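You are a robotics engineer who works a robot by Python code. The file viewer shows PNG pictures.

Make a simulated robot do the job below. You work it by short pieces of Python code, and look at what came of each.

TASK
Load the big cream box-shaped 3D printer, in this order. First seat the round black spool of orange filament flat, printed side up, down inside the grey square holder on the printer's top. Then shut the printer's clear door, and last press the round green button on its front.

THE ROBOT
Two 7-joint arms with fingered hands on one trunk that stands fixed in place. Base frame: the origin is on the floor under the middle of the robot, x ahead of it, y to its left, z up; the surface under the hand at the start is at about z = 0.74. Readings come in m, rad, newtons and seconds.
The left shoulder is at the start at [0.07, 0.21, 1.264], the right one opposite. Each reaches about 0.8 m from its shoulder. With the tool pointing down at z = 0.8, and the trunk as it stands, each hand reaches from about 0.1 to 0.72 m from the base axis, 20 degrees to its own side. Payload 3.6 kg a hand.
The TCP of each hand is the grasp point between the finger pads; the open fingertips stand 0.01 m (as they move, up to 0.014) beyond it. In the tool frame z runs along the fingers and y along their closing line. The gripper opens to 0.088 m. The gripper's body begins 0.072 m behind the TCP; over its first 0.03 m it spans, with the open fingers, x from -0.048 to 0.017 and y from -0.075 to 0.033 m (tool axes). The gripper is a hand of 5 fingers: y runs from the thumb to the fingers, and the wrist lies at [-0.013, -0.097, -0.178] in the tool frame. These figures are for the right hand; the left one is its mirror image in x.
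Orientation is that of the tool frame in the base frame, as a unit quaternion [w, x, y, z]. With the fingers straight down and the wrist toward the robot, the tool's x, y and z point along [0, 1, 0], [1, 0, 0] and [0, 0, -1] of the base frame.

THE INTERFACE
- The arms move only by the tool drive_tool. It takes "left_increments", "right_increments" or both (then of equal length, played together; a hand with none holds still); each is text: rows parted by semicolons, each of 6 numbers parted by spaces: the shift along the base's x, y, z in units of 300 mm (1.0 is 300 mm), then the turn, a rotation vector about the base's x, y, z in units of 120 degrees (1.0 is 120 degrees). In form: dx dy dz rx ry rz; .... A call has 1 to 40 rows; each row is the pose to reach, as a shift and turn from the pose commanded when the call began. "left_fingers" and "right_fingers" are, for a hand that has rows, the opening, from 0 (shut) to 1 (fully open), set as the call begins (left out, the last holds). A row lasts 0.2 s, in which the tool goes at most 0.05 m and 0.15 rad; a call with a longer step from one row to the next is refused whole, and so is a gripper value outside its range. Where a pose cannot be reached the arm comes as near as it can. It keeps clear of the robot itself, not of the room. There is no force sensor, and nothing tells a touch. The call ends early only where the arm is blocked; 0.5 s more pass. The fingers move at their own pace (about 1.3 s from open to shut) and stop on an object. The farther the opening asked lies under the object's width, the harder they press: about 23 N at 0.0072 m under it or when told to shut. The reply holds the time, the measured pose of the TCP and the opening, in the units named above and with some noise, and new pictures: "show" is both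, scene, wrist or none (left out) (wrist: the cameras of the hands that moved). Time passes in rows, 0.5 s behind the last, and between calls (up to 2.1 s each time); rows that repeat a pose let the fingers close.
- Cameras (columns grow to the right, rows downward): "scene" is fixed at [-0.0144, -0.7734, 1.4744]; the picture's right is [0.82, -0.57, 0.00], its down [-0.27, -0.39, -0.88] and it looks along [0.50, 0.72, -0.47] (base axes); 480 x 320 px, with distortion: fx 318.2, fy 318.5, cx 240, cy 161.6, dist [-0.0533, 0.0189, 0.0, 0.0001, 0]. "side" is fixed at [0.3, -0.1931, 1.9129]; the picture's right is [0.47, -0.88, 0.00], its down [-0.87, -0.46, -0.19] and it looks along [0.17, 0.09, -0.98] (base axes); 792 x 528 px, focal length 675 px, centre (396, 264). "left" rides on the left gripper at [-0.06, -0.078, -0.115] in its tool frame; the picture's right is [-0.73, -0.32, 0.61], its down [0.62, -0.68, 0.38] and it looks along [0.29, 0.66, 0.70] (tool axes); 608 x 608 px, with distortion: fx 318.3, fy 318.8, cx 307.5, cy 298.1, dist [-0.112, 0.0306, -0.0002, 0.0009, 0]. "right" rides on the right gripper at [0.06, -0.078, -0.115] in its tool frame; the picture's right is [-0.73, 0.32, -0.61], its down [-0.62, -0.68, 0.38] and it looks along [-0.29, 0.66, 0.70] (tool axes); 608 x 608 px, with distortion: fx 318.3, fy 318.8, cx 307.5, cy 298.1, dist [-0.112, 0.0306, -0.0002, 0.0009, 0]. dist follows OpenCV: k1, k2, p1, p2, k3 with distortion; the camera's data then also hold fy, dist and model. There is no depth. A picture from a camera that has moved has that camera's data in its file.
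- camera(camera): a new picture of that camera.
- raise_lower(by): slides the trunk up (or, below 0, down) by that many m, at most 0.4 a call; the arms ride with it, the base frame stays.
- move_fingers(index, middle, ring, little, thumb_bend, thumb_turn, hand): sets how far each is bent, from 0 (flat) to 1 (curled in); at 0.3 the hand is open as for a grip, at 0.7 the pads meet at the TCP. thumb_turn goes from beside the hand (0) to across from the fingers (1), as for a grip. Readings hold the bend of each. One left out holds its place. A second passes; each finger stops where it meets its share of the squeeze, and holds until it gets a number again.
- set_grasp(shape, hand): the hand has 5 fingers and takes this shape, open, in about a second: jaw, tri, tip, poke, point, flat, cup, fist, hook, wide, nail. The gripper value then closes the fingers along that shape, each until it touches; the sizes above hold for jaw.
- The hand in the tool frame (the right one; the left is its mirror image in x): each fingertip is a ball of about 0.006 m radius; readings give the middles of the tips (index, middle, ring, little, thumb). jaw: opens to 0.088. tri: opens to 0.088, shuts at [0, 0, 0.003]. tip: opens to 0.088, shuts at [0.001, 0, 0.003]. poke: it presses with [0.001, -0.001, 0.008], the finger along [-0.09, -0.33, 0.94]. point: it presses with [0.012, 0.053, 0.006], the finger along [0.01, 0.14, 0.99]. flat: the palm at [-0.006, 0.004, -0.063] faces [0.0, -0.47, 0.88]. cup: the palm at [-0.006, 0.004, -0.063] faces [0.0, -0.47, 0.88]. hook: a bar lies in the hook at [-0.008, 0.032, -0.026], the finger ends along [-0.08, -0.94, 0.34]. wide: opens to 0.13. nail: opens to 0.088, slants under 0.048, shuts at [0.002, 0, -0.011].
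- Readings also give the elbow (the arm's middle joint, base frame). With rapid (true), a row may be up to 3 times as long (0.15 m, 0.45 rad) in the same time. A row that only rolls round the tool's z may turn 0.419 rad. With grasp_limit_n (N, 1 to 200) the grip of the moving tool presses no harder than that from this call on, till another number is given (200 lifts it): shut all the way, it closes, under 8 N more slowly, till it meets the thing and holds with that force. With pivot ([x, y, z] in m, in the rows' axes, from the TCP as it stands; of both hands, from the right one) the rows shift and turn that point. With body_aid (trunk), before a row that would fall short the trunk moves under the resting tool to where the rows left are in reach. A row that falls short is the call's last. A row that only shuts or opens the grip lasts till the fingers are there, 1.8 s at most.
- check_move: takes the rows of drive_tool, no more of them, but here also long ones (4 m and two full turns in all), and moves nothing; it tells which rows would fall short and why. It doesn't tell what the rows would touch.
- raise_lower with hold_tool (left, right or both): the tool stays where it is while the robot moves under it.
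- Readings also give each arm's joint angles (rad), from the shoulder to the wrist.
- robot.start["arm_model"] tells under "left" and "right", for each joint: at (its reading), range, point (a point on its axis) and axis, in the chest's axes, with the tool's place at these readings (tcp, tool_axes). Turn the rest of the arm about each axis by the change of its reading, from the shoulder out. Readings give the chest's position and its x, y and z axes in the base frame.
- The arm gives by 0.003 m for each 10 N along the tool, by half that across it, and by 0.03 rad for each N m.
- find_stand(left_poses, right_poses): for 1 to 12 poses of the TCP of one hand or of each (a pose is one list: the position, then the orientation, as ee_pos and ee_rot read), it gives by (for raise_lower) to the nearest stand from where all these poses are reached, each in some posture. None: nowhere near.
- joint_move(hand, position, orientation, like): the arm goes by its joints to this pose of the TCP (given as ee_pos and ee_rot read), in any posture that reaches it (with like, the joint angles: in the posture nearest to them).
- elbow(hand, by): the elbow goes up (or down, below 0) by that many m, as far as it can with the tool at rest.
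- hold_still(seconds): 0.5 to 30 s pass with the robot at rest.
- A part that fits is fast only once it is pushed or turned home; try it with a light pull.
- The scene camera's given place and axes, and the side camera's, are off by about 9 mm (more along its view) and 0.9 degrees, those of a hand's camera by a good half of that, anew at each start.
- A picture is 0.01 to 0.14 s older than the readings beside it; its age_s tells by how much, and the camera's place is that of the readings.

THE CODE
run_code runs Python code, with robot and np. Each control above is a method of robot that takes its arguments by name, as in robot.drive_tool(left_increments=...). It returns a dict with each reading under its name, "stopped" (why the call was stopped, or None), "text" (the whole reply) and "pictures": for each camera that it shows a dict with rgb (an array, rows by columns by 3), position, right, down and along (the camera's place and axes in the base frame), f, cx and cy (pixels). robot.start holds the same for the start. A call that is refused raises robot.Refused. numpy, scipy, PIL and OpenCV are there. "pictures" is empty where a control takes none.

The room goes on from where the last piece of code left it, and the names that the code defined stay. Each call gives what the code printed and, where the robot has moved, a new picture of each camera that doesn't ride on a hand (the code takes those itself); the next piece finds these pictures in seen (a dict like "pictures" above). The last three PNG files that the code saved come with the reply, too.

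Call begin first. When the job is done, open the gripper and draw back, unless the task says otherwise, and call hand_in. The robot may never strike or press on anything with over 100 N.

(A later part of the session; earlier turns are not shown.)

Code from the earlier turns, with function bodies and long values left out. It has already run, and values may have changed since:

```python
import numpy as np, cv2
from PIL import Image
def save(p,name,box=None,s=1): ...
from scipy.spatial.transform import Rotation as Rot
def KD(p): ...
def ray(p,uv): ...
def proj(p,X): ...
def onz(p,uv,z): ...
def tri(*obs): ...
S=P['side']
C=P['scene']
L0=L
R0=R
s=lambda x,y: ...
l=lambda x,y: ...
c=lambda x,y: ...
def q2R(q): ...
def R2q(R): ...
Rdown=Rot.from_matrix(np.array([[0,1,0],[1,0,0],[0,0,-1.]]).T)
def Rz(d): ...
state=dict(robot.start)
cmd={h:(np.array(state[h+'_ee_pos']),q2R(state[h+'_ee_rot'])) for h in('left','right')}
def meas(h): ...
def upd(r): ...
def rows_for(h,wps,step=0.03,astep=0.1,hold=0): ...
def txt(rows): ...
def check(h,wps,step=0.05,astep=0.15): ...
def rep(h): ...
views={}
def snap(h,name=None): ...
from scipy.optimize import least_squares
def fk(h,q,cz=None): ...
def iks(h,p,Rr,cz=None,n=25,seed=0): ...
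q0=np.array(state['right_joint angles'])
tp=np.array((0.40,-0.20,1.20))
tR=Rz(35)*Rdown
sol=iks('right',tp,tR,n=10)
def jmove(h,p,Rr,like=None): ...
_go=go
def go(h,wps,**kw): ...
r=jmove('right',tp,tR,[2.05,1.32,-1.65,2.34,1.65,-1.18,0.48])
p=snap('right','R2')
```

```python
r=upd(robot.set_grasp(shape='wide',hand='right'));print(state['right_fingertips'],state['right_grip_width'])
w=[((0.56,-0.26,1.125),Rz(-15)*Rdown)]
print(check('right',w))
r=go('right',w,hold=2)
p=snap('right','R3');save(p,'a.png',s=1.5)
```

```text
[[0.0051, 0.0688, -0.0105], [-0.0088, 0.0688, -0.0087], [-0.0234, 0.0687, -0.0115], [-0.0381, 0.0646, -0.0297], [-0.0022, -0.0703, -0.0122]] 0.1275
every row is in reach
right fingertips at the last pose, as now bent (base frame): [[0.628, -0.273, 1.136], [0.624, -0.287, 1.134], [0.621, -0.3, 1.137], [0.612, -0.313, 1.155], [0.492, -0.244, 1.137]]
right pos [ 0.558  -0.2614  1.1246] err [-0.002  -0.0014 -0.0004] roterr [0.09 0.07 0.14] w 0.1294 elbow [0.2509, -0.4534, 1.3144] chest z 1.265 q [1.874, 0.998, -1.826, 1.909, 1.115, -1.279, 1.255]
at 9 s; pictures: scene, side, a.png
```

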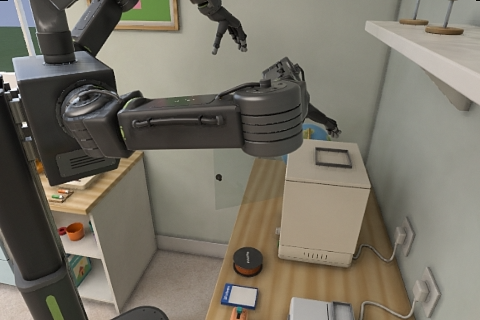

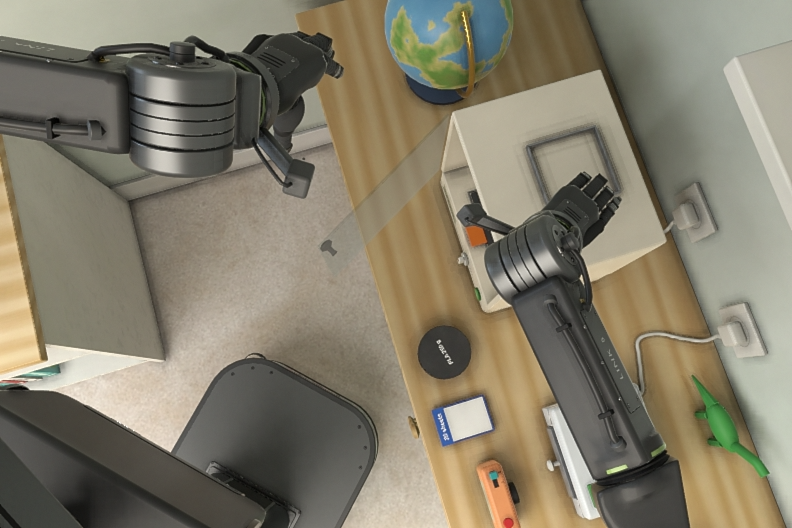

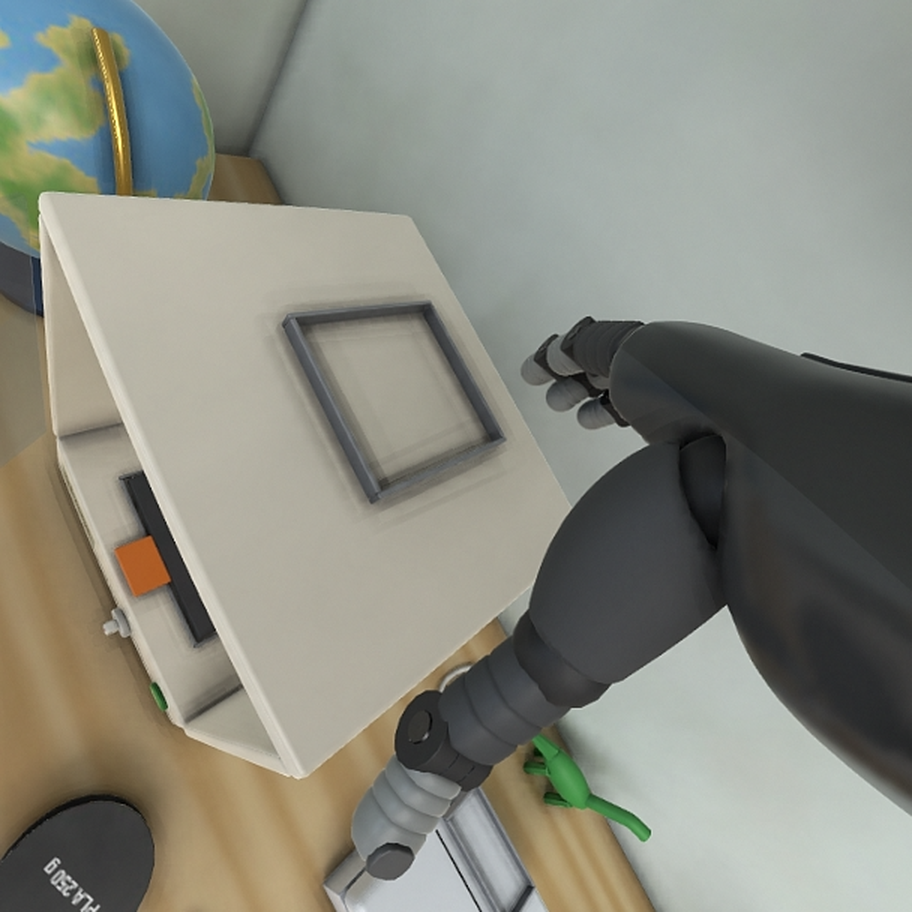

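```python
w=[((0.655,-0.265,1.115),Rz(0)*Rdown)]
print(check('right',w))
r=go('right',w,hold=2)
p=snap('right','R4');save(p,'a.png',s=1.5)
p=snap('side','S4');p=snap('scene','C4');save(p,'c.png',(200,0,480,220),3.5)
w=[((0.62,-0.32,1.115),Rz(25)*Rdown)]
r=go('right',w,hold=2)
p=snap('right','R5');save(p,'b.png',s=1.5)
```

```text
every row is in reach
right fingertips at the last pose, as now bent (base frame): [[0.726, -0.26, 1.127], [0.726, -0.274, 1.126], [0.726, -0.288, 1.13], [0.721, -0.304, 1.147], [0.584, -0.265, 1.128]]
right pos [ 0.6537 -0.2641  1.1173] err [-0.0013  0.0009  0.0023] roterr [ 0.08 -0.24  0.  ] w 0.1294 elbow [0.2951, -0.416, 1.2999] chest z 1.261 q [1.791, 0.82, -1.805, 1.435, 1.316, -0.998, 0.726]
right pos [ 0.6205 -0.3184  1.1147] err [ 0.0005  0.0016 -0.0003] roterr [0.22 0.13 0.16] w 0.1294 elbow [0.257, -0.4581, 1.2888] chest z 1.2646 q [1.726, 1.018, -1.702, 1.417, 1.684, -0.937, -0.054]
at 13 s; pictures: scene, side, a.png, c.png, b.png
```

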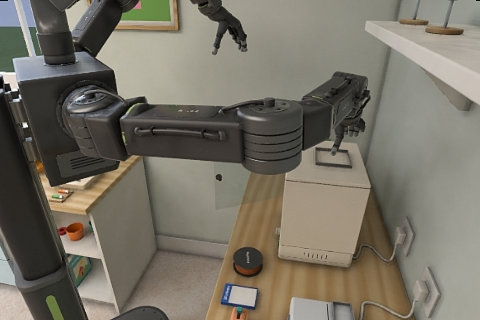

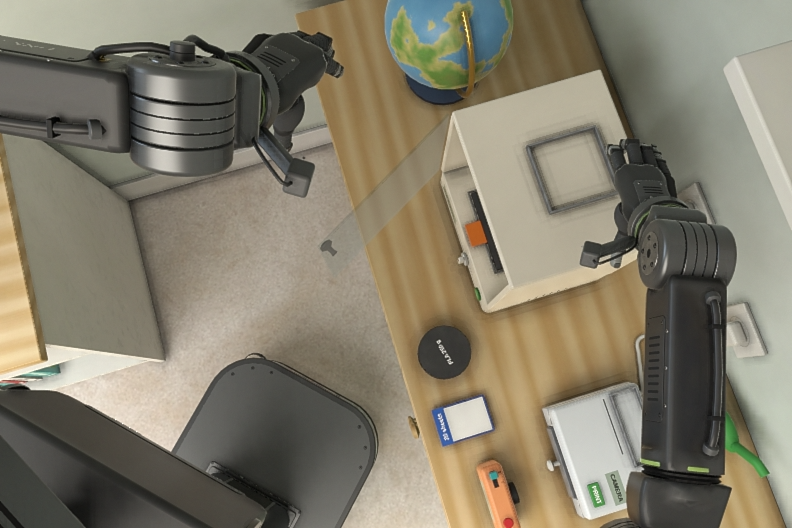

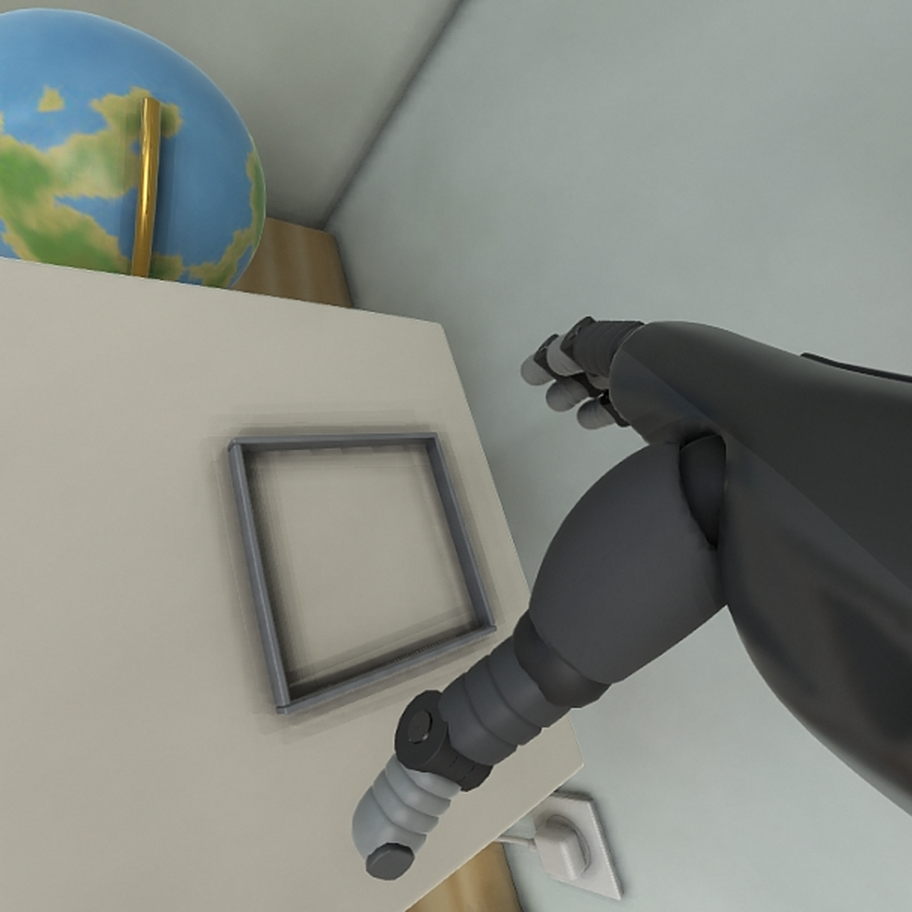

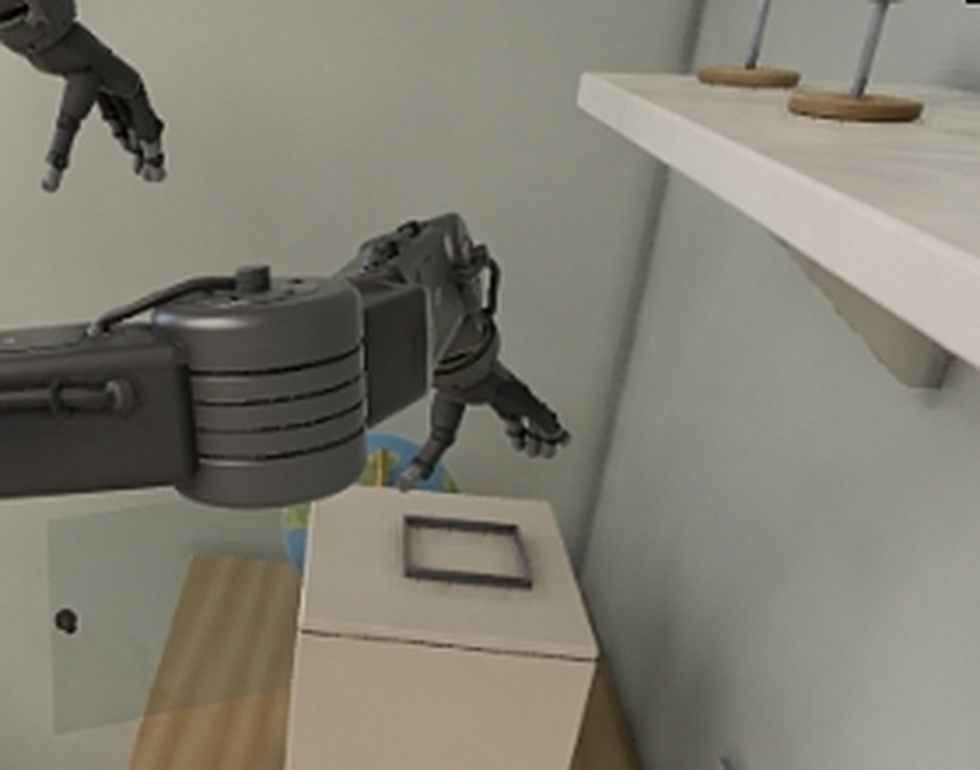

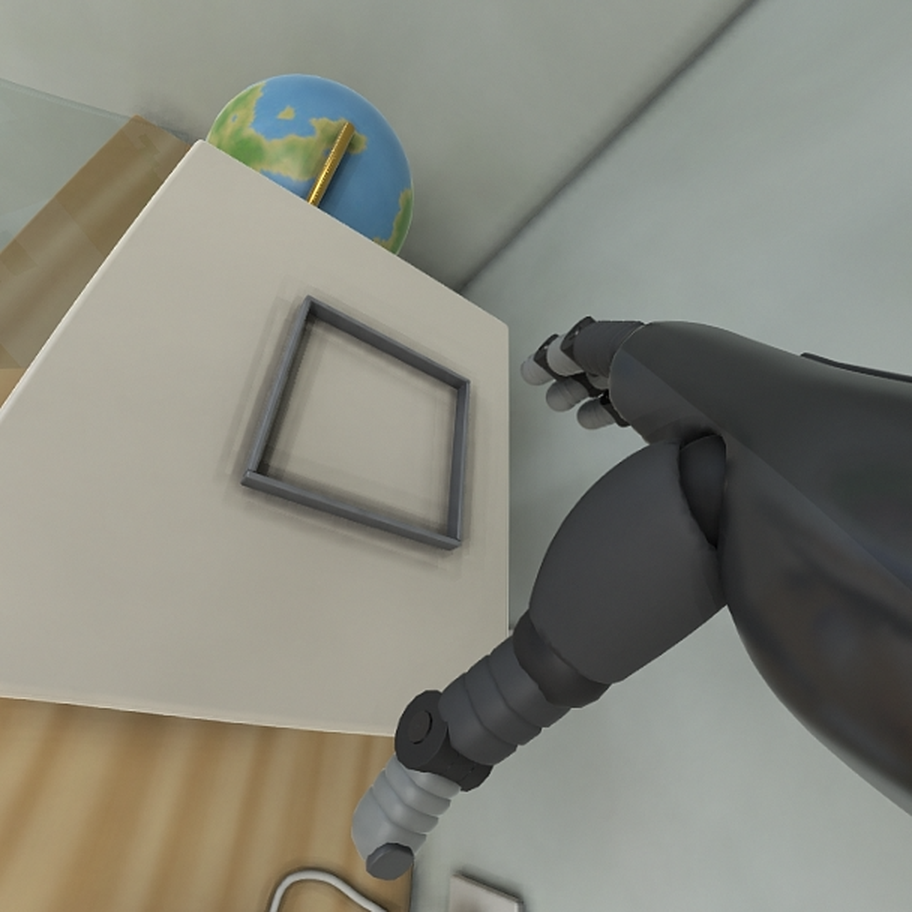

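```python
w=[((0.39,-0.23,1.12),Rz(40)*Rdown),((0.35,-0.23,1.0),Rz(20)*Rdown)]
print(check('right',w))
r=go('right',w,hold=2)
p=snap('right','R6');save(p,'a.png',s=1.5)
w=[((0.34,-0.27,0.87),Rz(15)*Rdown)]
print(check('right',w))
r=go('right',w,hold=2)
p=snap('right','R7');save(p,'b.png',s=1.5)
w=[((0.385,-0.235,0.87),Rz(50)*Rdown)]
print(check('right',w))
r=go('right',w,hold=2)
p=snap('right','R8');save(p,'c.png',s=1.5)
```

```text
right hand would fall short: row 7, 8 (row 7: joint 4 at its end (1 is at the shoulder); short by 0.031 m and 0.087 rad; the last pose is in reach with the trunk moved by 0.05 m; with body_aid the robot looks for a place from which the rows are in reach)
right fingertips at the last pose, as now bent (base frame): [[0.415, -0.201, 1.012], [0.42, -0.214, 1.011], [0.425, -0.227, 1.015], [0.425, -0.244, 1.032], [0.283, -0.254, 1.013]]
right pos [ 0.374  -0.2315  1.067 ] err [ 0.024  -0.0015  0.067 ] roterr [ 0.25 -0.04 11.43] w 0.1294 elbow [0.1092, -0.5164, 1.2639] chest z 1.2659 q [1.632, 1.538, -1.719, 2.515, 1.185, -0.939, 0.543]
SHORT: 0713, -0.0136]]
right_joint angles: [1.632, 1.538, -1.719, 2.515, 1.185, -0.939, 0.543]
right_elbow: [0.1092, -0.5164, 1.2639]
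right hand out of reach, approached as far as the arm can: row 12 (row 12: joint 4 at its end (1 is at the shoulder); short by 0.022 m and 0.052 rad)
right joints allow a turn about the tool's z of: [0.0, -2.443]
trunk travel left (down, up): [-0.8, 0.14]
chest position: [0.0035, -0.0027, 1.2659]
chest axes: [[1.0, 0.0, -0.002], [0.0, 1.0, 0.0011], [0.002, -0.0011, 1.0]]
every row is in reach
right fingertips at the last pose, as now bent (base frame): [[0.407, -0.246, 0.883], [0.411, -0.259, 0.882], [0.415, -0.273, 0.886], [0.414, -0.289, 0.903], [0.272, -0.287, 0.884]]
right pos [ 0.3384 -0.2695  0.8715] err [-0.0016  0.0005  0.0015] roterr [ 0.    0.   -0.05] w 0.1294 elbow [0.1301, -0.5099, 1.2242] chest z 1.2673 q [1.155, 1.414, -2.072, 2.309, 0.026, -0.719, 1.417]
every row is in reach
right fingertips at the last pose, as now bent (base frame): [[0.427, -0.176, 0.883], [0.438, -0.185, 0.882], [0.448, -0.194, 0.886], [0.457, -0.208, 0.903], [0.339, -0.288, 0.884]]
right pos [ 0.3846 -0.2348  0.8706] err [-0.0004  0.0002  0.0006] roterr [-0.28  0.23 -0.35] w 0.1294 elbow [0.1873, -0.4919, 1.2336] chest z 1.2652 q [1.464, 1.237, -2.248, 2.079, 0.794, -0.312, 0.401]
at 20 s; pictures: scene, side, a.png, b.png, c.png
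```

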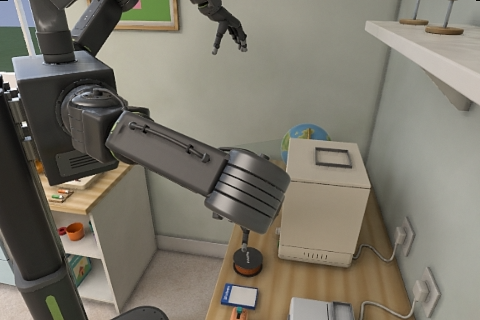

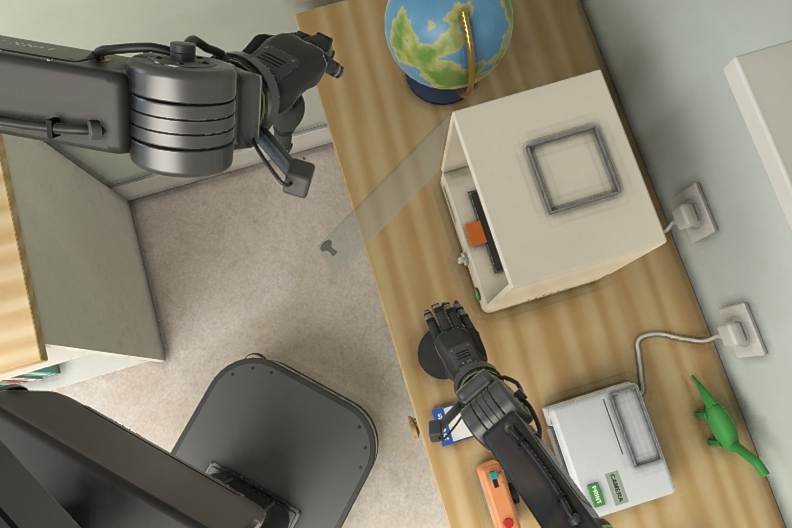

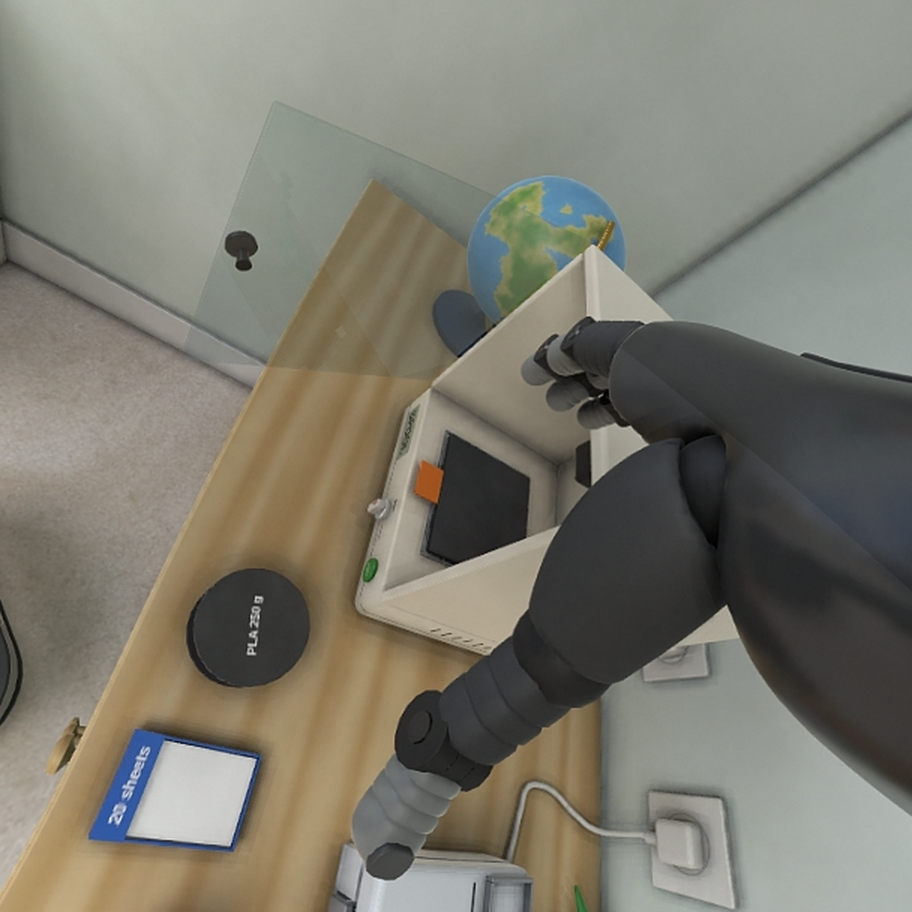

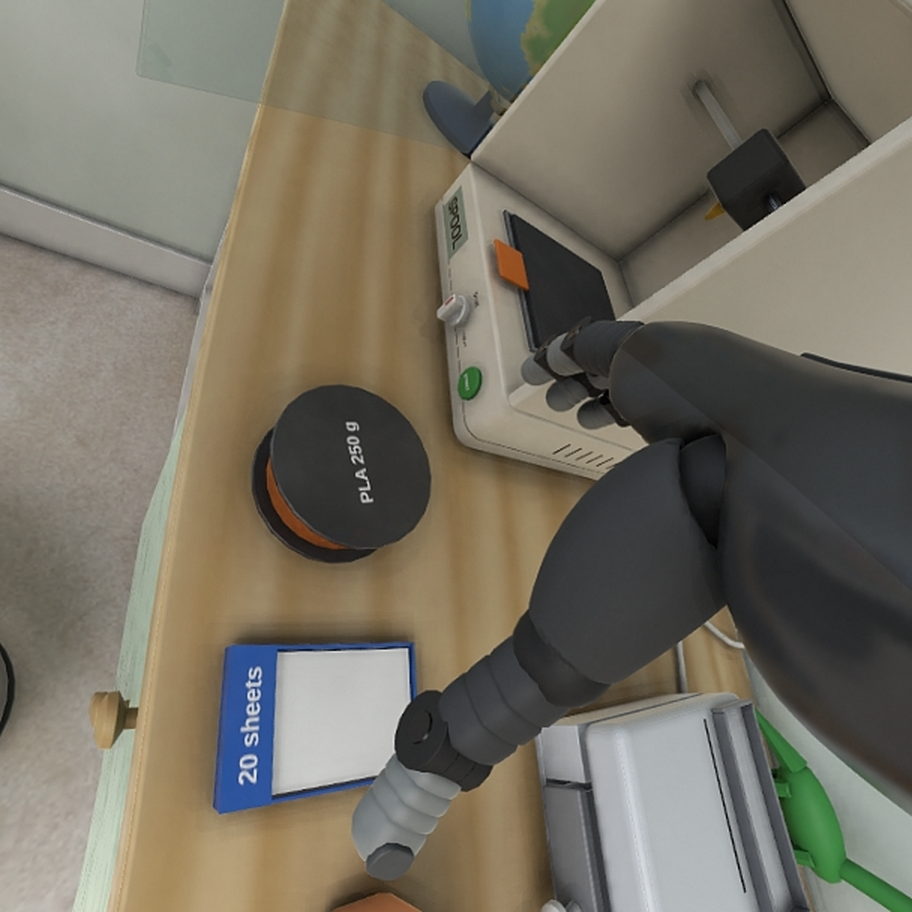

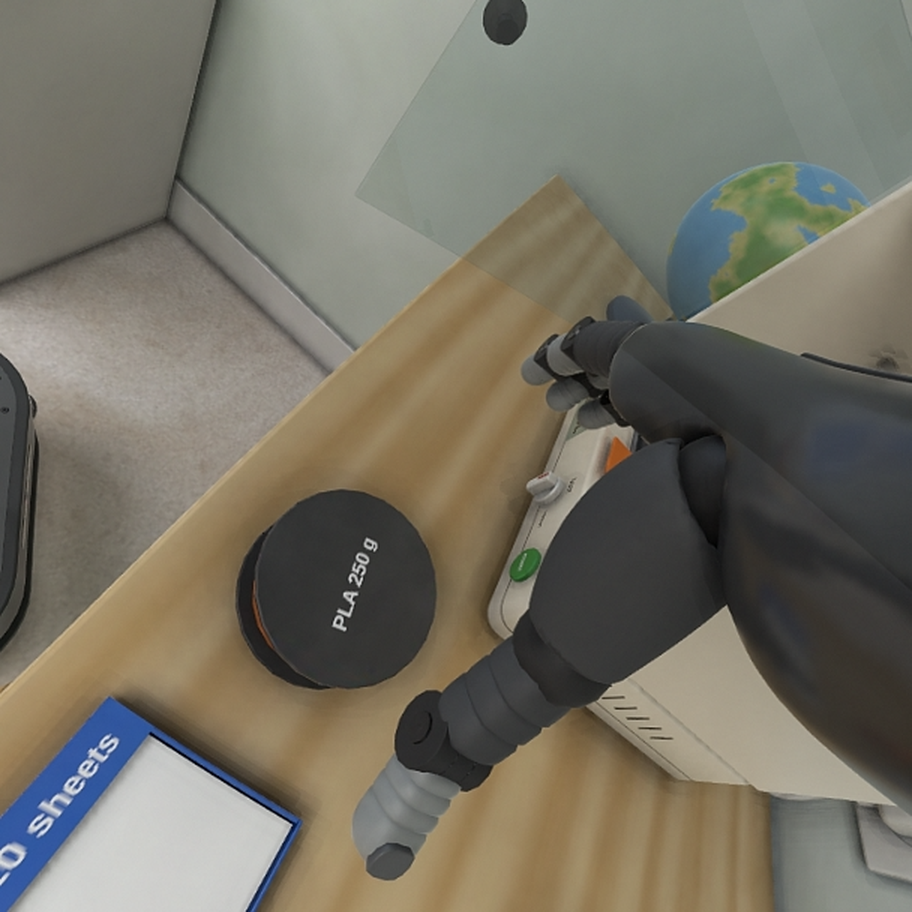

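```python
views['S']=S;views['C']=C
O={
'hFL':dict(R0=(313,316),R1=(420,285),R3=(288,314),R4=(232,440),R5=(307,295),L0=(746,324)),
'hBL':dict(R0=(388,325),R1=(497,302),R3=(431,302),R4=(437,434),R5=(470,380),L0=(756,238)),
'hBR':dict(R0=(408,398),R3=(506,441),R4=(496,629),R5=(461,544),L0=(885,216)),
'hFR':dict(R0=(328,396),R1=(447,381),R3=(376,497),R4=(279,711),R5=(246,478),L0=(883,314)),
'tFL':dict(R0=(229,253),R1=(323,206),R2=(501,376),R3=(42,193),R5=(199,140),R6=(590,245),L0=(650,408)),
'tBL':dict(R0=(394,283),R1=(494,256),R3=(411,216),R4=(442,324),R5=(508,326),L0=(683,232)),
'tBR':dict(R0=(446,461),R2=(647,721),R4=(583,765)),
'tFR':dict(R0=(263,475),R1=(387,477),R3=(300,776)),
'tab':dict(R0=(49,170),R1=(84,127),R2=(355,260),R5=(136,115),R6=(374,180),R8=(557,175),L0=(474,558)),
'green':dict(R0=(199,521),R1=(265,528),R2=(308,635),R3=(158,696),R6=(370,570),R7=(469,382),R8=(524,565)),
'dBot':dict(R2=(156,457),R6=(184,352),R7=(137,74),R8=(355,194),R1=(10,452)),
'dTop':dict(R2=(204,315),R6=(275,101)),
'pA':dict(R1=(155,719),R2=(98,768),R6=(137,730),R7=(228,646),R8=(110,698)),
'pB':dict(R1=(253,689),R2=(201,791),R6=(263,754),R7=(414,643),R8=(301,822)),
'pC':dict(R1=(166,789),R2=(47,862),R6=(89,838),R7=(214,810)),
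'knob':dict(R2=(197,382),R6=(241,244),R8=(505,19),L0=(748,688)),
}
O={k:{n:((np.array(uv)+0.5)/1.5-0.5) for n,uv in v.items()} for k,v in O.items()}
for k,uv in dict(hFL=(567,265),hBL=(741,213),hBR=(804,380),hFR=(626,433),tFL=(383,180),tBL=(750,74),tBR=(915,503),tFR=(530,617),green=(443,635),pA=(331,925),pB=(458,887),pC=(357,1016),knob=(65,514)).items(): O[k]['S']=np.array((300+uv[0]/2.5-.3,40+uv[1]/2.5-.3))
O['tab']['S']=np.array((296,14.))
for k,uv in dict(hFL=(501,150),hBL=(633,158),hBR=(648,222),hFR=(502,210),tFL=(399,114),tBL=(668,133),tBR=(723,305),tFR=(385,277),tab=(260,195),dBot=(104,398),dTop=(94,154),pA=(143,694),pB=(273,710),knob=(114,268)).items(): O[k]['C']=np.array((190+uv[0]/4-.4,110+uv[1]/4-.4))
def corr(p,x):
    B=np.stack([p['right'],p['down'],p['along']],1)
    U,_,Vt=np.linalg.svd(B);B=U@Vt
    q=dict(p);q['position']=p['position']+B@x[:3];B2=B@Rot.from_rotvec(x[3:6]).as_matrix()
    q['right'],q['down'],q['along']=B2.T;return q
def BA(O):
    names=list(O);vn=[n for n in views if any(n in v for v in O.values())]
    X0=np.array([tri(*[(views[n],uv) for n,uv in O[k].items()])[0] for k in names])
    hv=[n for n in vn if n[0] in 'RL']
    def un(x):
        cam={c:x[6*i:6*i+6] for i,c in enumerate('RLSC')}
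        pv={n:x[24+6*i:30+6*i] for i,n in enumerate(hv)}
        return cam,pv,x[24+6*len(hv):].reshape(-1,3)
    def f(x,verbose=False):
        cam,pv,X=un(x);res=[]
        for n in vn:
            p=corr(views[n],cam[n[0]]+pv.get(n,0));ks=[i for i,k in enumerate(names) if n in O[k]]
            e=proj(p,X[ks])-np.array([O[names[i]][n] for i in ks]);res.append(e.ravel()/0.7)
            if verbose: print(n,{names[i]:round(float(np.linalg.norm(a)),1) for i,a in zip(ks,e)})
        for c in 'RLSC':
            sg=0.004 if c in 'RL' else 0.008; res.append(cam[c]/np.r_[[sg]*3,[sg*1.7]*3])
        for n in hv: res.append(pv[n]/np.r_[[0.0006]*3,[0.002]*3])
        return np.concatenate(res)
    so=least_squares(f,np.r_[np.zeros(24+6*len(hv)),X0.ravel()],loss='soft_l1',x_scale=0.001)
    f(so.x,True);cam,pv,X=un(so.x)
    cov=np.linalg.inv(so.jac.T@so.jac);sd=np.sqrt(np.diag(cov))
    for i,c in enumerate('RLSC'): print(c,cam[c],sd[6*i:6*i+6])
    for k,x,e in zip(names,X,sd[24+6*len(hv):].reshape(-1,3)): print(k,x,e)
    return cam,pv,dict(zip(names,X))
CAM,PV,PT=BA(O)
def cv(n): return corr(views[n],CAM[n[0]]+PV.get(n,0))
```

```text
R0 {'hFL': 0.7, 'hBL': 0.5, 'hBR': 0.8, 'hFR': 0.5, 'tFL': 0.9, 'tBL': 1.2, 'tBR': 0.4, 'tFR': 0.5, 'tab': 0.2, 'green': 0.4}
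L0 {'hFL': 0.5, 'hBL': 0.7, 'hBR': 0.9, 'hFR': 1.5, 'tFL': 0.2, 'tBL': 0.5, 'tab': 0.4, 'knob': 0.3}
R1 {'hFL': 0.6, 'hBL': 0.4, 'hFR': 0.8, 'tFL': 0.9, 'tBL': 0.8, 'tFR': 0.2, 'tab': 0.2, 'green': 0.6, 'dBot': 0.9, 'pA': 0.4, 'pB': 1.0, 'pC': 0.3}
R2 {'tFL': 0.7, 'tBR': 0.7, 'tab': 0.9, 'green': 0.7, 'dBot': 0.5, 'dTop': 0.0, 'pA': 0.2, 'pB': 1.7, 'pC': 0.8, 'knob': 0.6}
R3 {'hFL': 0.7, 'hBL': 0.7, 'hBR': 0.7, 'hFR': 1.6, 'tFL': 0.4, 'tBL': 0.5, 'tFR': 0.4, 'green': 0.0}
R4 {'hFL': 0.4, 'hBL': 0.4, 'hBR': 0.4, 'hFR': 1.3, 'tBL': 0.6, 'tBR': 0.0}
R5 {'hFL': 0.3, 'hBL': 0.4, 'hBR': 0.7, 'hFR': 0.4, 'tFL': 0.5, 'tBL': 0.6, 'tab': 0.3}
R6 {'tFL': 0.8, 'tab': 0.5, 'green': 0.6, 'dBot': 3.6, 'dTop': 0.1, 'pA': 1.2, 'pB': 0.8, 'pC': 0.6, 'knob': 0.3}
R7 {'green': 0.3, 'dBot': 0.6, 'pA': 0.5, 'pB': 0.7, 'pC': 0.9}
R8 {'tab': 0.7, 'green': 0.5, 'dBot': 0.7, 'pA': 0.4, 'pB': 0.7, 'knob': 0.7}
S {'hFL': 0.5, 'hBL': 0.4, 'hBR': 0.3, 'hFR': 0.1, 'tFL': 0.3, 'tBL': 0.5, 'tBR': 0.2, 'tFR': 0.7, 'tab': 0.1, 'green': 0.4, 'pA': 0.6, 'pB': 0.3, 'pC': 0.5, 'knob': 0.6}
C {'hFL': 0.3, 'hBL': 0.5, 'hBR': 0.3, 'hFR': 1.0, 'tFL': 0.7, 'tBL': 0.1, 'tBR': 0.8, 'tFR': 1.5, 'tab': 0.6, 'dBot': 0.2, 'dTop': 0.2, 'pA': 1.1, 'pB': 0.5, 'knob': 0.3}
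R [-0.0026  0.0025  0.0099  0.0057 -0.0004  0.0079] [0.0027 0.0019 0.0032 0.0026 0.0022 0.0027]
L [-0.0032 -0.0016 -0.0056 -0.     -0.003  -0.0073] [0.0032 0.0029 0.0036 0.0042 0.0046 0.0046]
S [-0.0042  0.0021 -0.003  -0.0034  0.0001 -0.0013] [0.0038 0.0034 0.0044 0.0031 0.0036 0.0031]
C [-0.0054  0.0064 -0.0096 -0.0108  0.0067 -0.0096] [0.0051 0.0064 0.0039 0.0057 0.0051 0.0042]
hFL [ 0.6718 -0.1923  1.047 ] [0.0015 0.0012 0.0045]
hBL [ 0.7415 -0.2631  1.0481] [0.0019 0.0014 0.0046]
hBR [ 0.6717 -0.3325  1.0471] [0.0015 0.0013 0.0045]
hFR [ 0.6023 -0.2615  1.0431] [0.0012 0.0011 0.0044]
tFL [ 0.6725 -0.0809  1.0361] [0.0017 0.0014 0.0045]
tBL [ 0.8245 -0.235   1.0385] [0.0023 0.0015 0.0047]
tBR [ 0.6419 -0.4151  1.037 ] [0.0014 0.0014 0.0045]
tFR [ 0.4902 -0.261   1.0339] [0.0012 0.0011 0.0045]
tab [0.8389 0.3126 0.7363] [0.0035 0.0031 0.0057]
green [ 0.511  -0.2348  0.7692] [0.0015 0.0012 0.0046]
dBot [ 0.4192 -0.008   0.8009] [0.0017 0.0018 0.0046]
dTop [ 0.4194 -0.0066  1.0348] [0.0019 0.0021 0.0046]
pA [ 0.3013 -0.2563  0.7435] [0.0012 0.0012 0.0055]
pB [ 0.3651 -0.321   0.7502] [0.0013 0.0013 0.0049]
pC [ 0.2565 -0.3009  0.7386] [0.0013 0.0019 0.0072]
knob [0.4428 0.0067 0.9182] [0.0016 0.0014 0.0045]
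at 20 s; pictures: none, as the robot has not moved
```

```python
def Rax(ax,d): a=np.array(ax,float);return Rot.from_rotvec(a/np.linalg.norm(a)*np.radians(d))
Rt=Rz(20)*Rax([0,1,0],-35)*Rdown
w=[((0.37,-0.23,0.90),Rt)]
ck=check('right',w);print(ck)
if 'every row' in ck:
    r=go('right',w,hold=2);p=snap('right','R9');save(p,'a.png',s=1.5)
Rt=Rz(30)*Rax([1,0,0],-30)*Rdown
w=[((0.36,-0.25,0.88),Rt)]
ck=check('right',w);print(ck)
if 'every row' in ck:
    r=go('right',w,hold=2);p=snap('right','R10');save(p,'b.png',s=1.5)
def overlay(p,pts,name,box=None,s=2,rad=None):
    im=Image.fromarray(p['rgb']);box=box or (0,0,im.width,im.height)
    im=im.crop(box);im=np.array(im.resize((int(im.width*s),int(im.height*s)),Image.LANCZOS))
    pts=np.atleast_2d(pts);uv=(proj(p,pts)-box[:2]+0.5)*s-0.5
    for X,u in zip(pts,uv):
        if not np.all(np.abs(u)<1e4): continue
        cv2.circle(im,tuple(int(round(a*8)) for a in u),10,(255,0,0),-1,cv2.LINE_AA,3)
        if rad: cv2.circle(im,tuple(int(round(a*8)) for a in u),int(8*rad*p['f']*s/np.linalg.norm(X-p['position'])),(0,255,0),1,cv2.LINE_AA,3)
    Image.fromarray(im).save(name)
def tips(h):
    t,Rr=meas(h);return Rr.apply(np.array(state[h+'_fingertips']))+t
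overlay(corr(p,CAM['R']),tips('right'),'c.png',(200,190,480,608),2.5,0.006)
```

```text
every row is in reach
right fingertips at the last pose, as now bent (base frame): [[0.417, -0.207, 0.951], [0.422, -0.22, 0.95], [0.425, -0.234, 0.954], [0.417, -0.253, 0.965], [0.308, -0.251, 0.871]]
right pos [ 0.37   -0.2291  0.9008] err [0.     0.0009 0.0008] roterr [-0.19  0.46  0.12] w 0.1294 elbow [0.1026, -0.5035, 1.1791] chest z 1.2652 q [0.344, 1.363, -1.452, 2.231, -1.145, -0.799, 2.115]
every row is in reach
right fingertips at the last pose, as now bent (base frame): [[0.417, -0.205, 0.889], [0.423, -0.216, 0.895], [0.428, -0.224, 0.905], [0.426, -0.231, 0.928], [0.295, -0.279, 0.892]]
right pos [ 0.3599 -0.2489  0.8812] err [-0.0001  0.0011  0.0012] roterr [ 0.11  0.19 -0.27] w 0.1294 elbow [0.1472, -0.4845, 1.1508] chest z 1.2644 q [0.59, 1.201, -1.517, 2.377, -0.173, -1.227, 0.899]
at 24 s; pictures: scene, side, a.png, b.png, c.png
```

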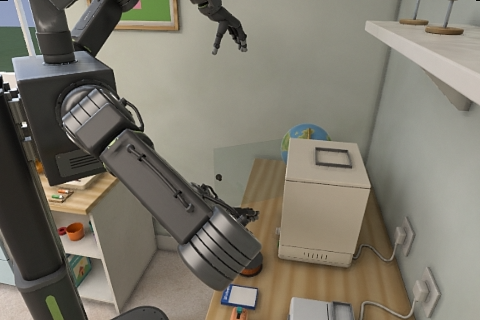

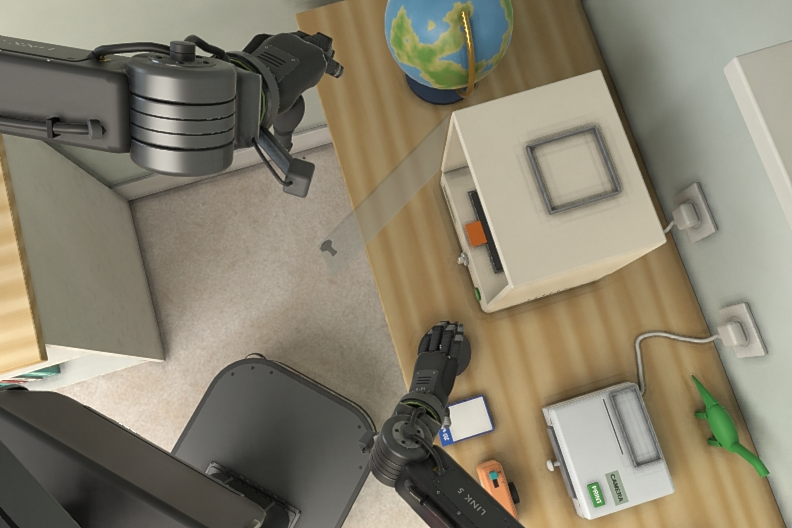

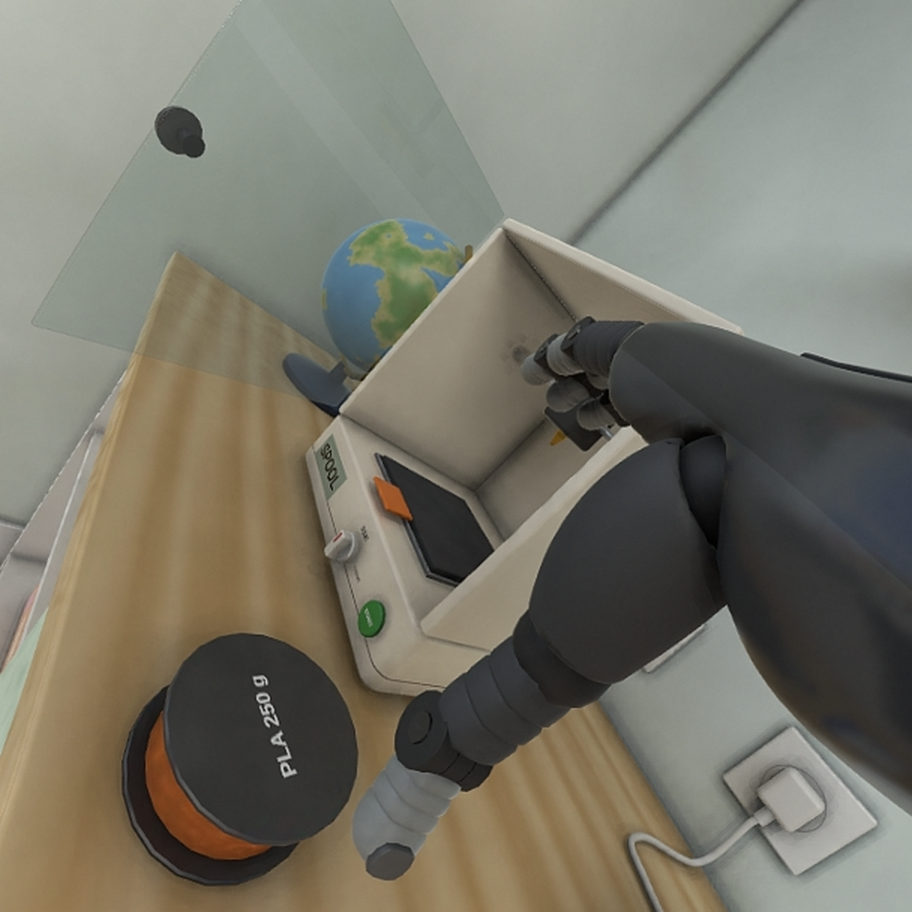

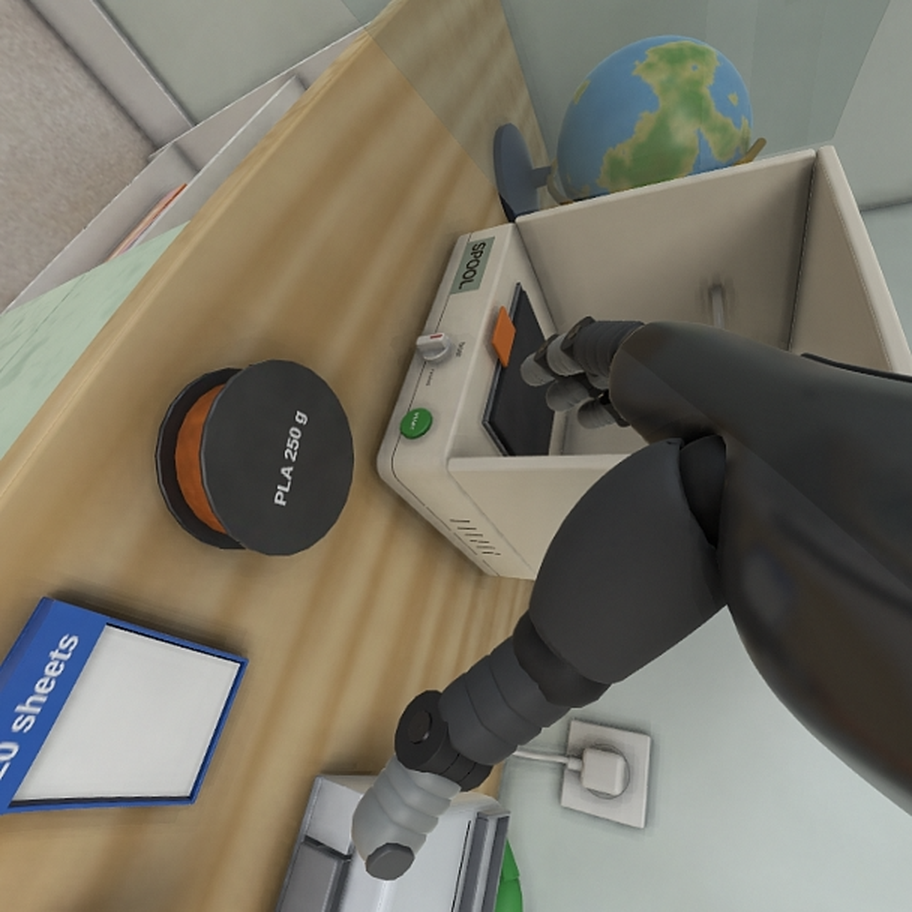

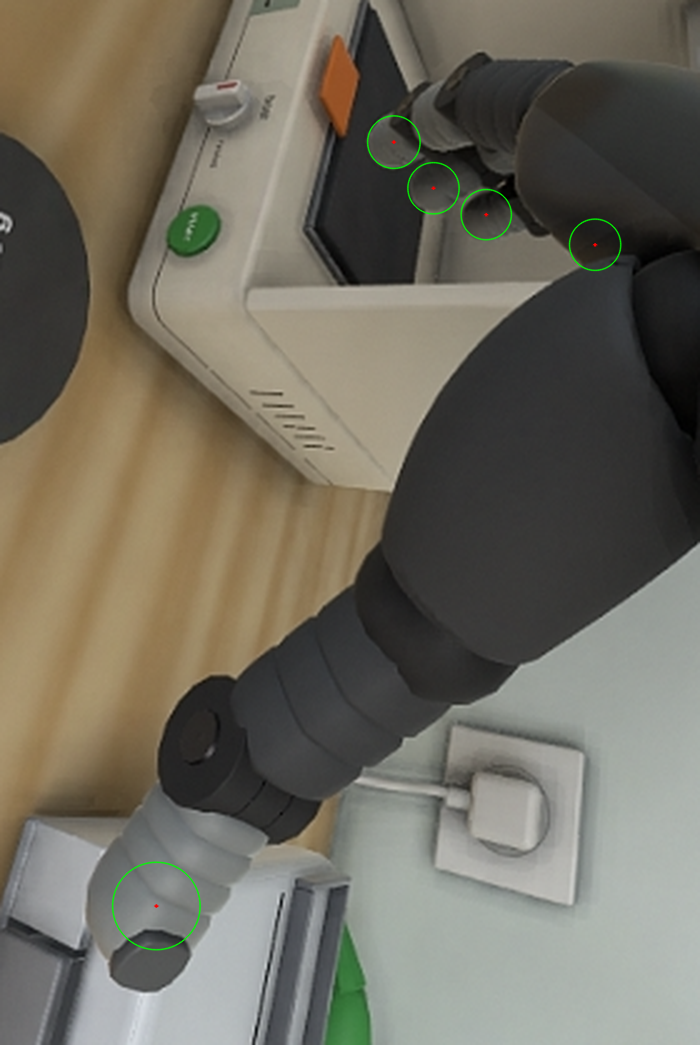

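```python
def add(k,**kw):
    for n,uv in kw.items(): O.setdefault(k,{})[n]=(np.array(uv)+0.5)/1.5-0.5
add('tab',R9=(176,252));add('dBot',R9=(31,324));add('green',R9=(371,619),R10=(414,424));add('tFL',R9=(508,218),R10=(832,147))
add('pA',R10=(47,598));add('pB',R10=(248,660));add('knob',R9=(177,128))
del O['dBot']['R6']
add('tabFL',R9=(373,478),R10=(502,307),R7=(494,240),R6=(420,460),R3=(115,550),R2=(362,541),R1=(267,425))
CAM,PV,PT=BA(O)
# spool top flange outline points (1.5x px)
top={'R7':[(340,385),(400,412),(431,478),(410,530),(355,548),(295,520),(272,455),(290,403)],
'R8':[(342,490),(405,515),(436,592),(410,662),(345,688),(285,658),(256,585),(280,516)],
'R9':[(243,634),(315,668),(357,755),(335,820),(275,843),(205,812),(167,715),(190,658)],
'R10':[(277,361),(330,388),(353,455),(330,527),(275,555),(228,527),(204,450),(225,384)]}
bot={'R7':[(252,480),(262,520),(295,550),(335,562)],'R9':[(122,770),(135,825),(170,868),(215,885),(265,875)],'R10':[(155,450),(163,495),(195,538),(172,397)],'R8':[(236,600),(247,645),(280,678)]}
def circfit(obs,x0):
    def f(x): return np.array([np.linalg.norm(onz(cv(n),(np.array(uv)+.5)/1.5-.5,x[2])[:2]-x[:2])-x[3] for n,l_ in obs.items() for uv in l_])
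    so=least_squares(f,x0);return so.x,so.fun.std()
xt,e=circfit(top,[0.39,-0.23,0.78,0.043]);print(xt,e)
def f(x): return np.array([np.linalg.norm(onz(cv(n),(np.array(uv)+.5)/1.5-.5,x[0])[:2]-xt[:2])-xt[3] for n,l_ in bot.items() for uv in l_])
so=least_squares(f,[0.74]);print('bottom z',so.x,so.fun.std())
save(views['R4'],'a.png',(130,260,360,500),4.4)
save(views['R5'],'b.png',(130,170,360,400),4.4)
```

```text
R0 {'hFL': 0.7, 'hBL': 0.5, 'hBR': 0.8, 'hFR': 0.5, 'tFL': 0.7, 'tBL': 1.3, 'tBR': 0.4, 'tFR': 0.6, 'tab': 0.2, 'green': 0.4}
L0 {'hFL': 0.4, 'hBL': 0.6, 'hBR': 0.9, 'hFR': 1.7, 'tFL': 0.4, 'tBL': 0.5, 'tab': 0.4, 'knob': 0.4}
R1 {'hFL': 0.7, 'hBL': 0.3, 'hFR': 0.8, 'tFL': 0.4, 'tBL': 0.8, 'tFR': 0.3, 'tab': 0.3, 'green': 0.7, 'dBot': 0.8, 'pA': 0.3, 'pB': 1.0, 'pC': 0.3, 'tabFL': 0.8}
R2 {'tFL': 0.6, 'tBR': 0.8, 'tab': 1.0, 'green': 0.7, 'dBot': 0.6, 'dTop': 0.1, 'pA': 0.3, 'pB': 1.7, 'pC': 0.9, 'knob': 0.6, 'tabFL': 0.5}
R3 {'hFL': 0.8, 'hBL': 0.7, 'hBR': 0.6, 'hFR': 1.9, 'tFL': 0.5, 'tBL': 0.4, 'tFR': 0.4, 'green': 0.3, 'tabFL': 0.2}
R4 {'hFL': 0.5, 'hBL': 0.4, 'hBR': 0.4, 'hFR': 1.1, 'tBL': 0.6, 'tBR': 0.0}
R5 {'hFL': 0.3, 'hBL': 0.4, 'hBR': 0.7, 'hFR': 0.4, 'tFL': 0.5, 'tBL': 0.5, 'tab': 0.1}
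R6 {'tFL': 1.0, 'tab': 0.9, 'green': 0.4, 'dTop': 0.1, 'pA': 1.0, 'pB': 0.9, 'pC': 0.4, 'knob': 0.1, 'tabFL': 0.9}
R7 {'green': 0.6, 'dBot': 0.5, 'pA': 0.3, 'pB': 0.8, 'pC': 0.8, 'tabFL': 0.2}
R8 {'tab': 0.7, 'green': 0.2, 'dBot': 0.9, 'pA': 0.3, 'pB': 0.7, 'knob': 0.7}
S {'hFL': 0.6, 'hBL': 0.4, 'hBR': 0.3, 'hFR': 0.1, 'tFL': 0.6, 'tBL': 0.5, 'tBR': 0.3, 'tFR': 0.6, 'tab': 0.1, 'green': 0.5, 'pA': 0.6, 'pB': 0.4, 'pC': 0.5, 'knob': 0.6}
C {'hFL': 0.3, 'hBL': 0.5, 'hBR': 0.3, 'hFR': 1.0, 'tFL': 0.8, 'tBL': 0.2, 'tBR': 0.8, 'tFR': 1.5, 'tab': 0.6, 'dBot': 0.2, 'dTop': 0.2, 'pA': 1.4, 'pB': 0.6, 'knob': 0.4}
R9 {'tFL': 0.1, 'tab': 0.4, 'green': 0.4, 'dBot': 0.3, 'knob': 0.5, 'tabFL': 0.4}
R10 {'tFL': 0.6, 'green': 0.8, 'pA': 0.1, 'pB': 0.1, 'tabFL': 0.7}
R [-0.0035  0.0027  0.0095  0.0063 -0.0009  0.0053] [0.0012 0.0012 0.0013 0.0022 0.002  0.0022]
L [-0.0026 -0.001  -0.0056 -0.0022 -0.0029 -0.0089] [0.0025 0.0027 0.0021 0.0041 0.0044 0.0044]
S [-0.0047  0.002  -0.0018 -0.0046 -0.0001 -0.004 ] [0.0038 0.0032 0.0027 0.003  0.0035 0.0027]
C [-0.0046  0.0063 -0.0097 -0.0115  0.0046 -0.0115] [0.0049 0.0057 0.0036 0.0055 0.0048 0.0039]
hFL [ 0.6705 -0.1915  1.0469] [0.0013 0.0011 0.0018]
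hBL [ 0.7403 -0.262   1.0479] [0.0016 0.0012 0.0019]
hBR [ 0.6709 -0.3316  1.0469] [0.0013 0.0012 0.0018]
hFR [ 0.6013 -0.2608  1.0428] [0.001  0.001  0.0017]
tFL [ 0.6702 -0.0808  1.0368] [0.0013 0.0012 0.0016]
tBL [ 0.8229 -0.2337  1.0383] [0.002  0.0013 0.002 ]
tBR [ 0.6413 -0.4142  1.0369] [0.0013 0.0013 0.0018]
tFR [ 0.4895 -0.2607  1.0335] [0.001  0.0011 0.0019]
tab [0.8355 0.3127 0.7362] [0.0026 0.0027 0.0028]
green [ 0.5102 -0.2349  0.7685] [0.0012 0.0011 0.0015]
dBot [ 0.4172 -0.009   0.8009] [0.0013 0.0015 0.0015]
dTop [ 0.4177 -0.0071  1.035 ] [0.0017 0.0021 0.0022]
pA [ 0.3005 -0.2567  0.7419] [0.0011 0.0011 0.0023]
pB [ 0.3644 -0.3213  0.7498] [0.0012 0.0012 0.0019]
pC [ 0.2557 -0.3017  0.737 ] [0.0011 0.0018 0.0057]
knob [0.4412 0.0066 0.9182] [0.0013 0.0013 0.0015]
tabFL [ 0.5979 -0.1618  0.8044] [0.0014 0.0012 0.0016]
[ 0.3957 -0.23    0.7721  0.0445] 0.000809524692014601
bottom z [0.7388] 0.0005048955794829741
at 24 s; pictures: a.png, b.png
```

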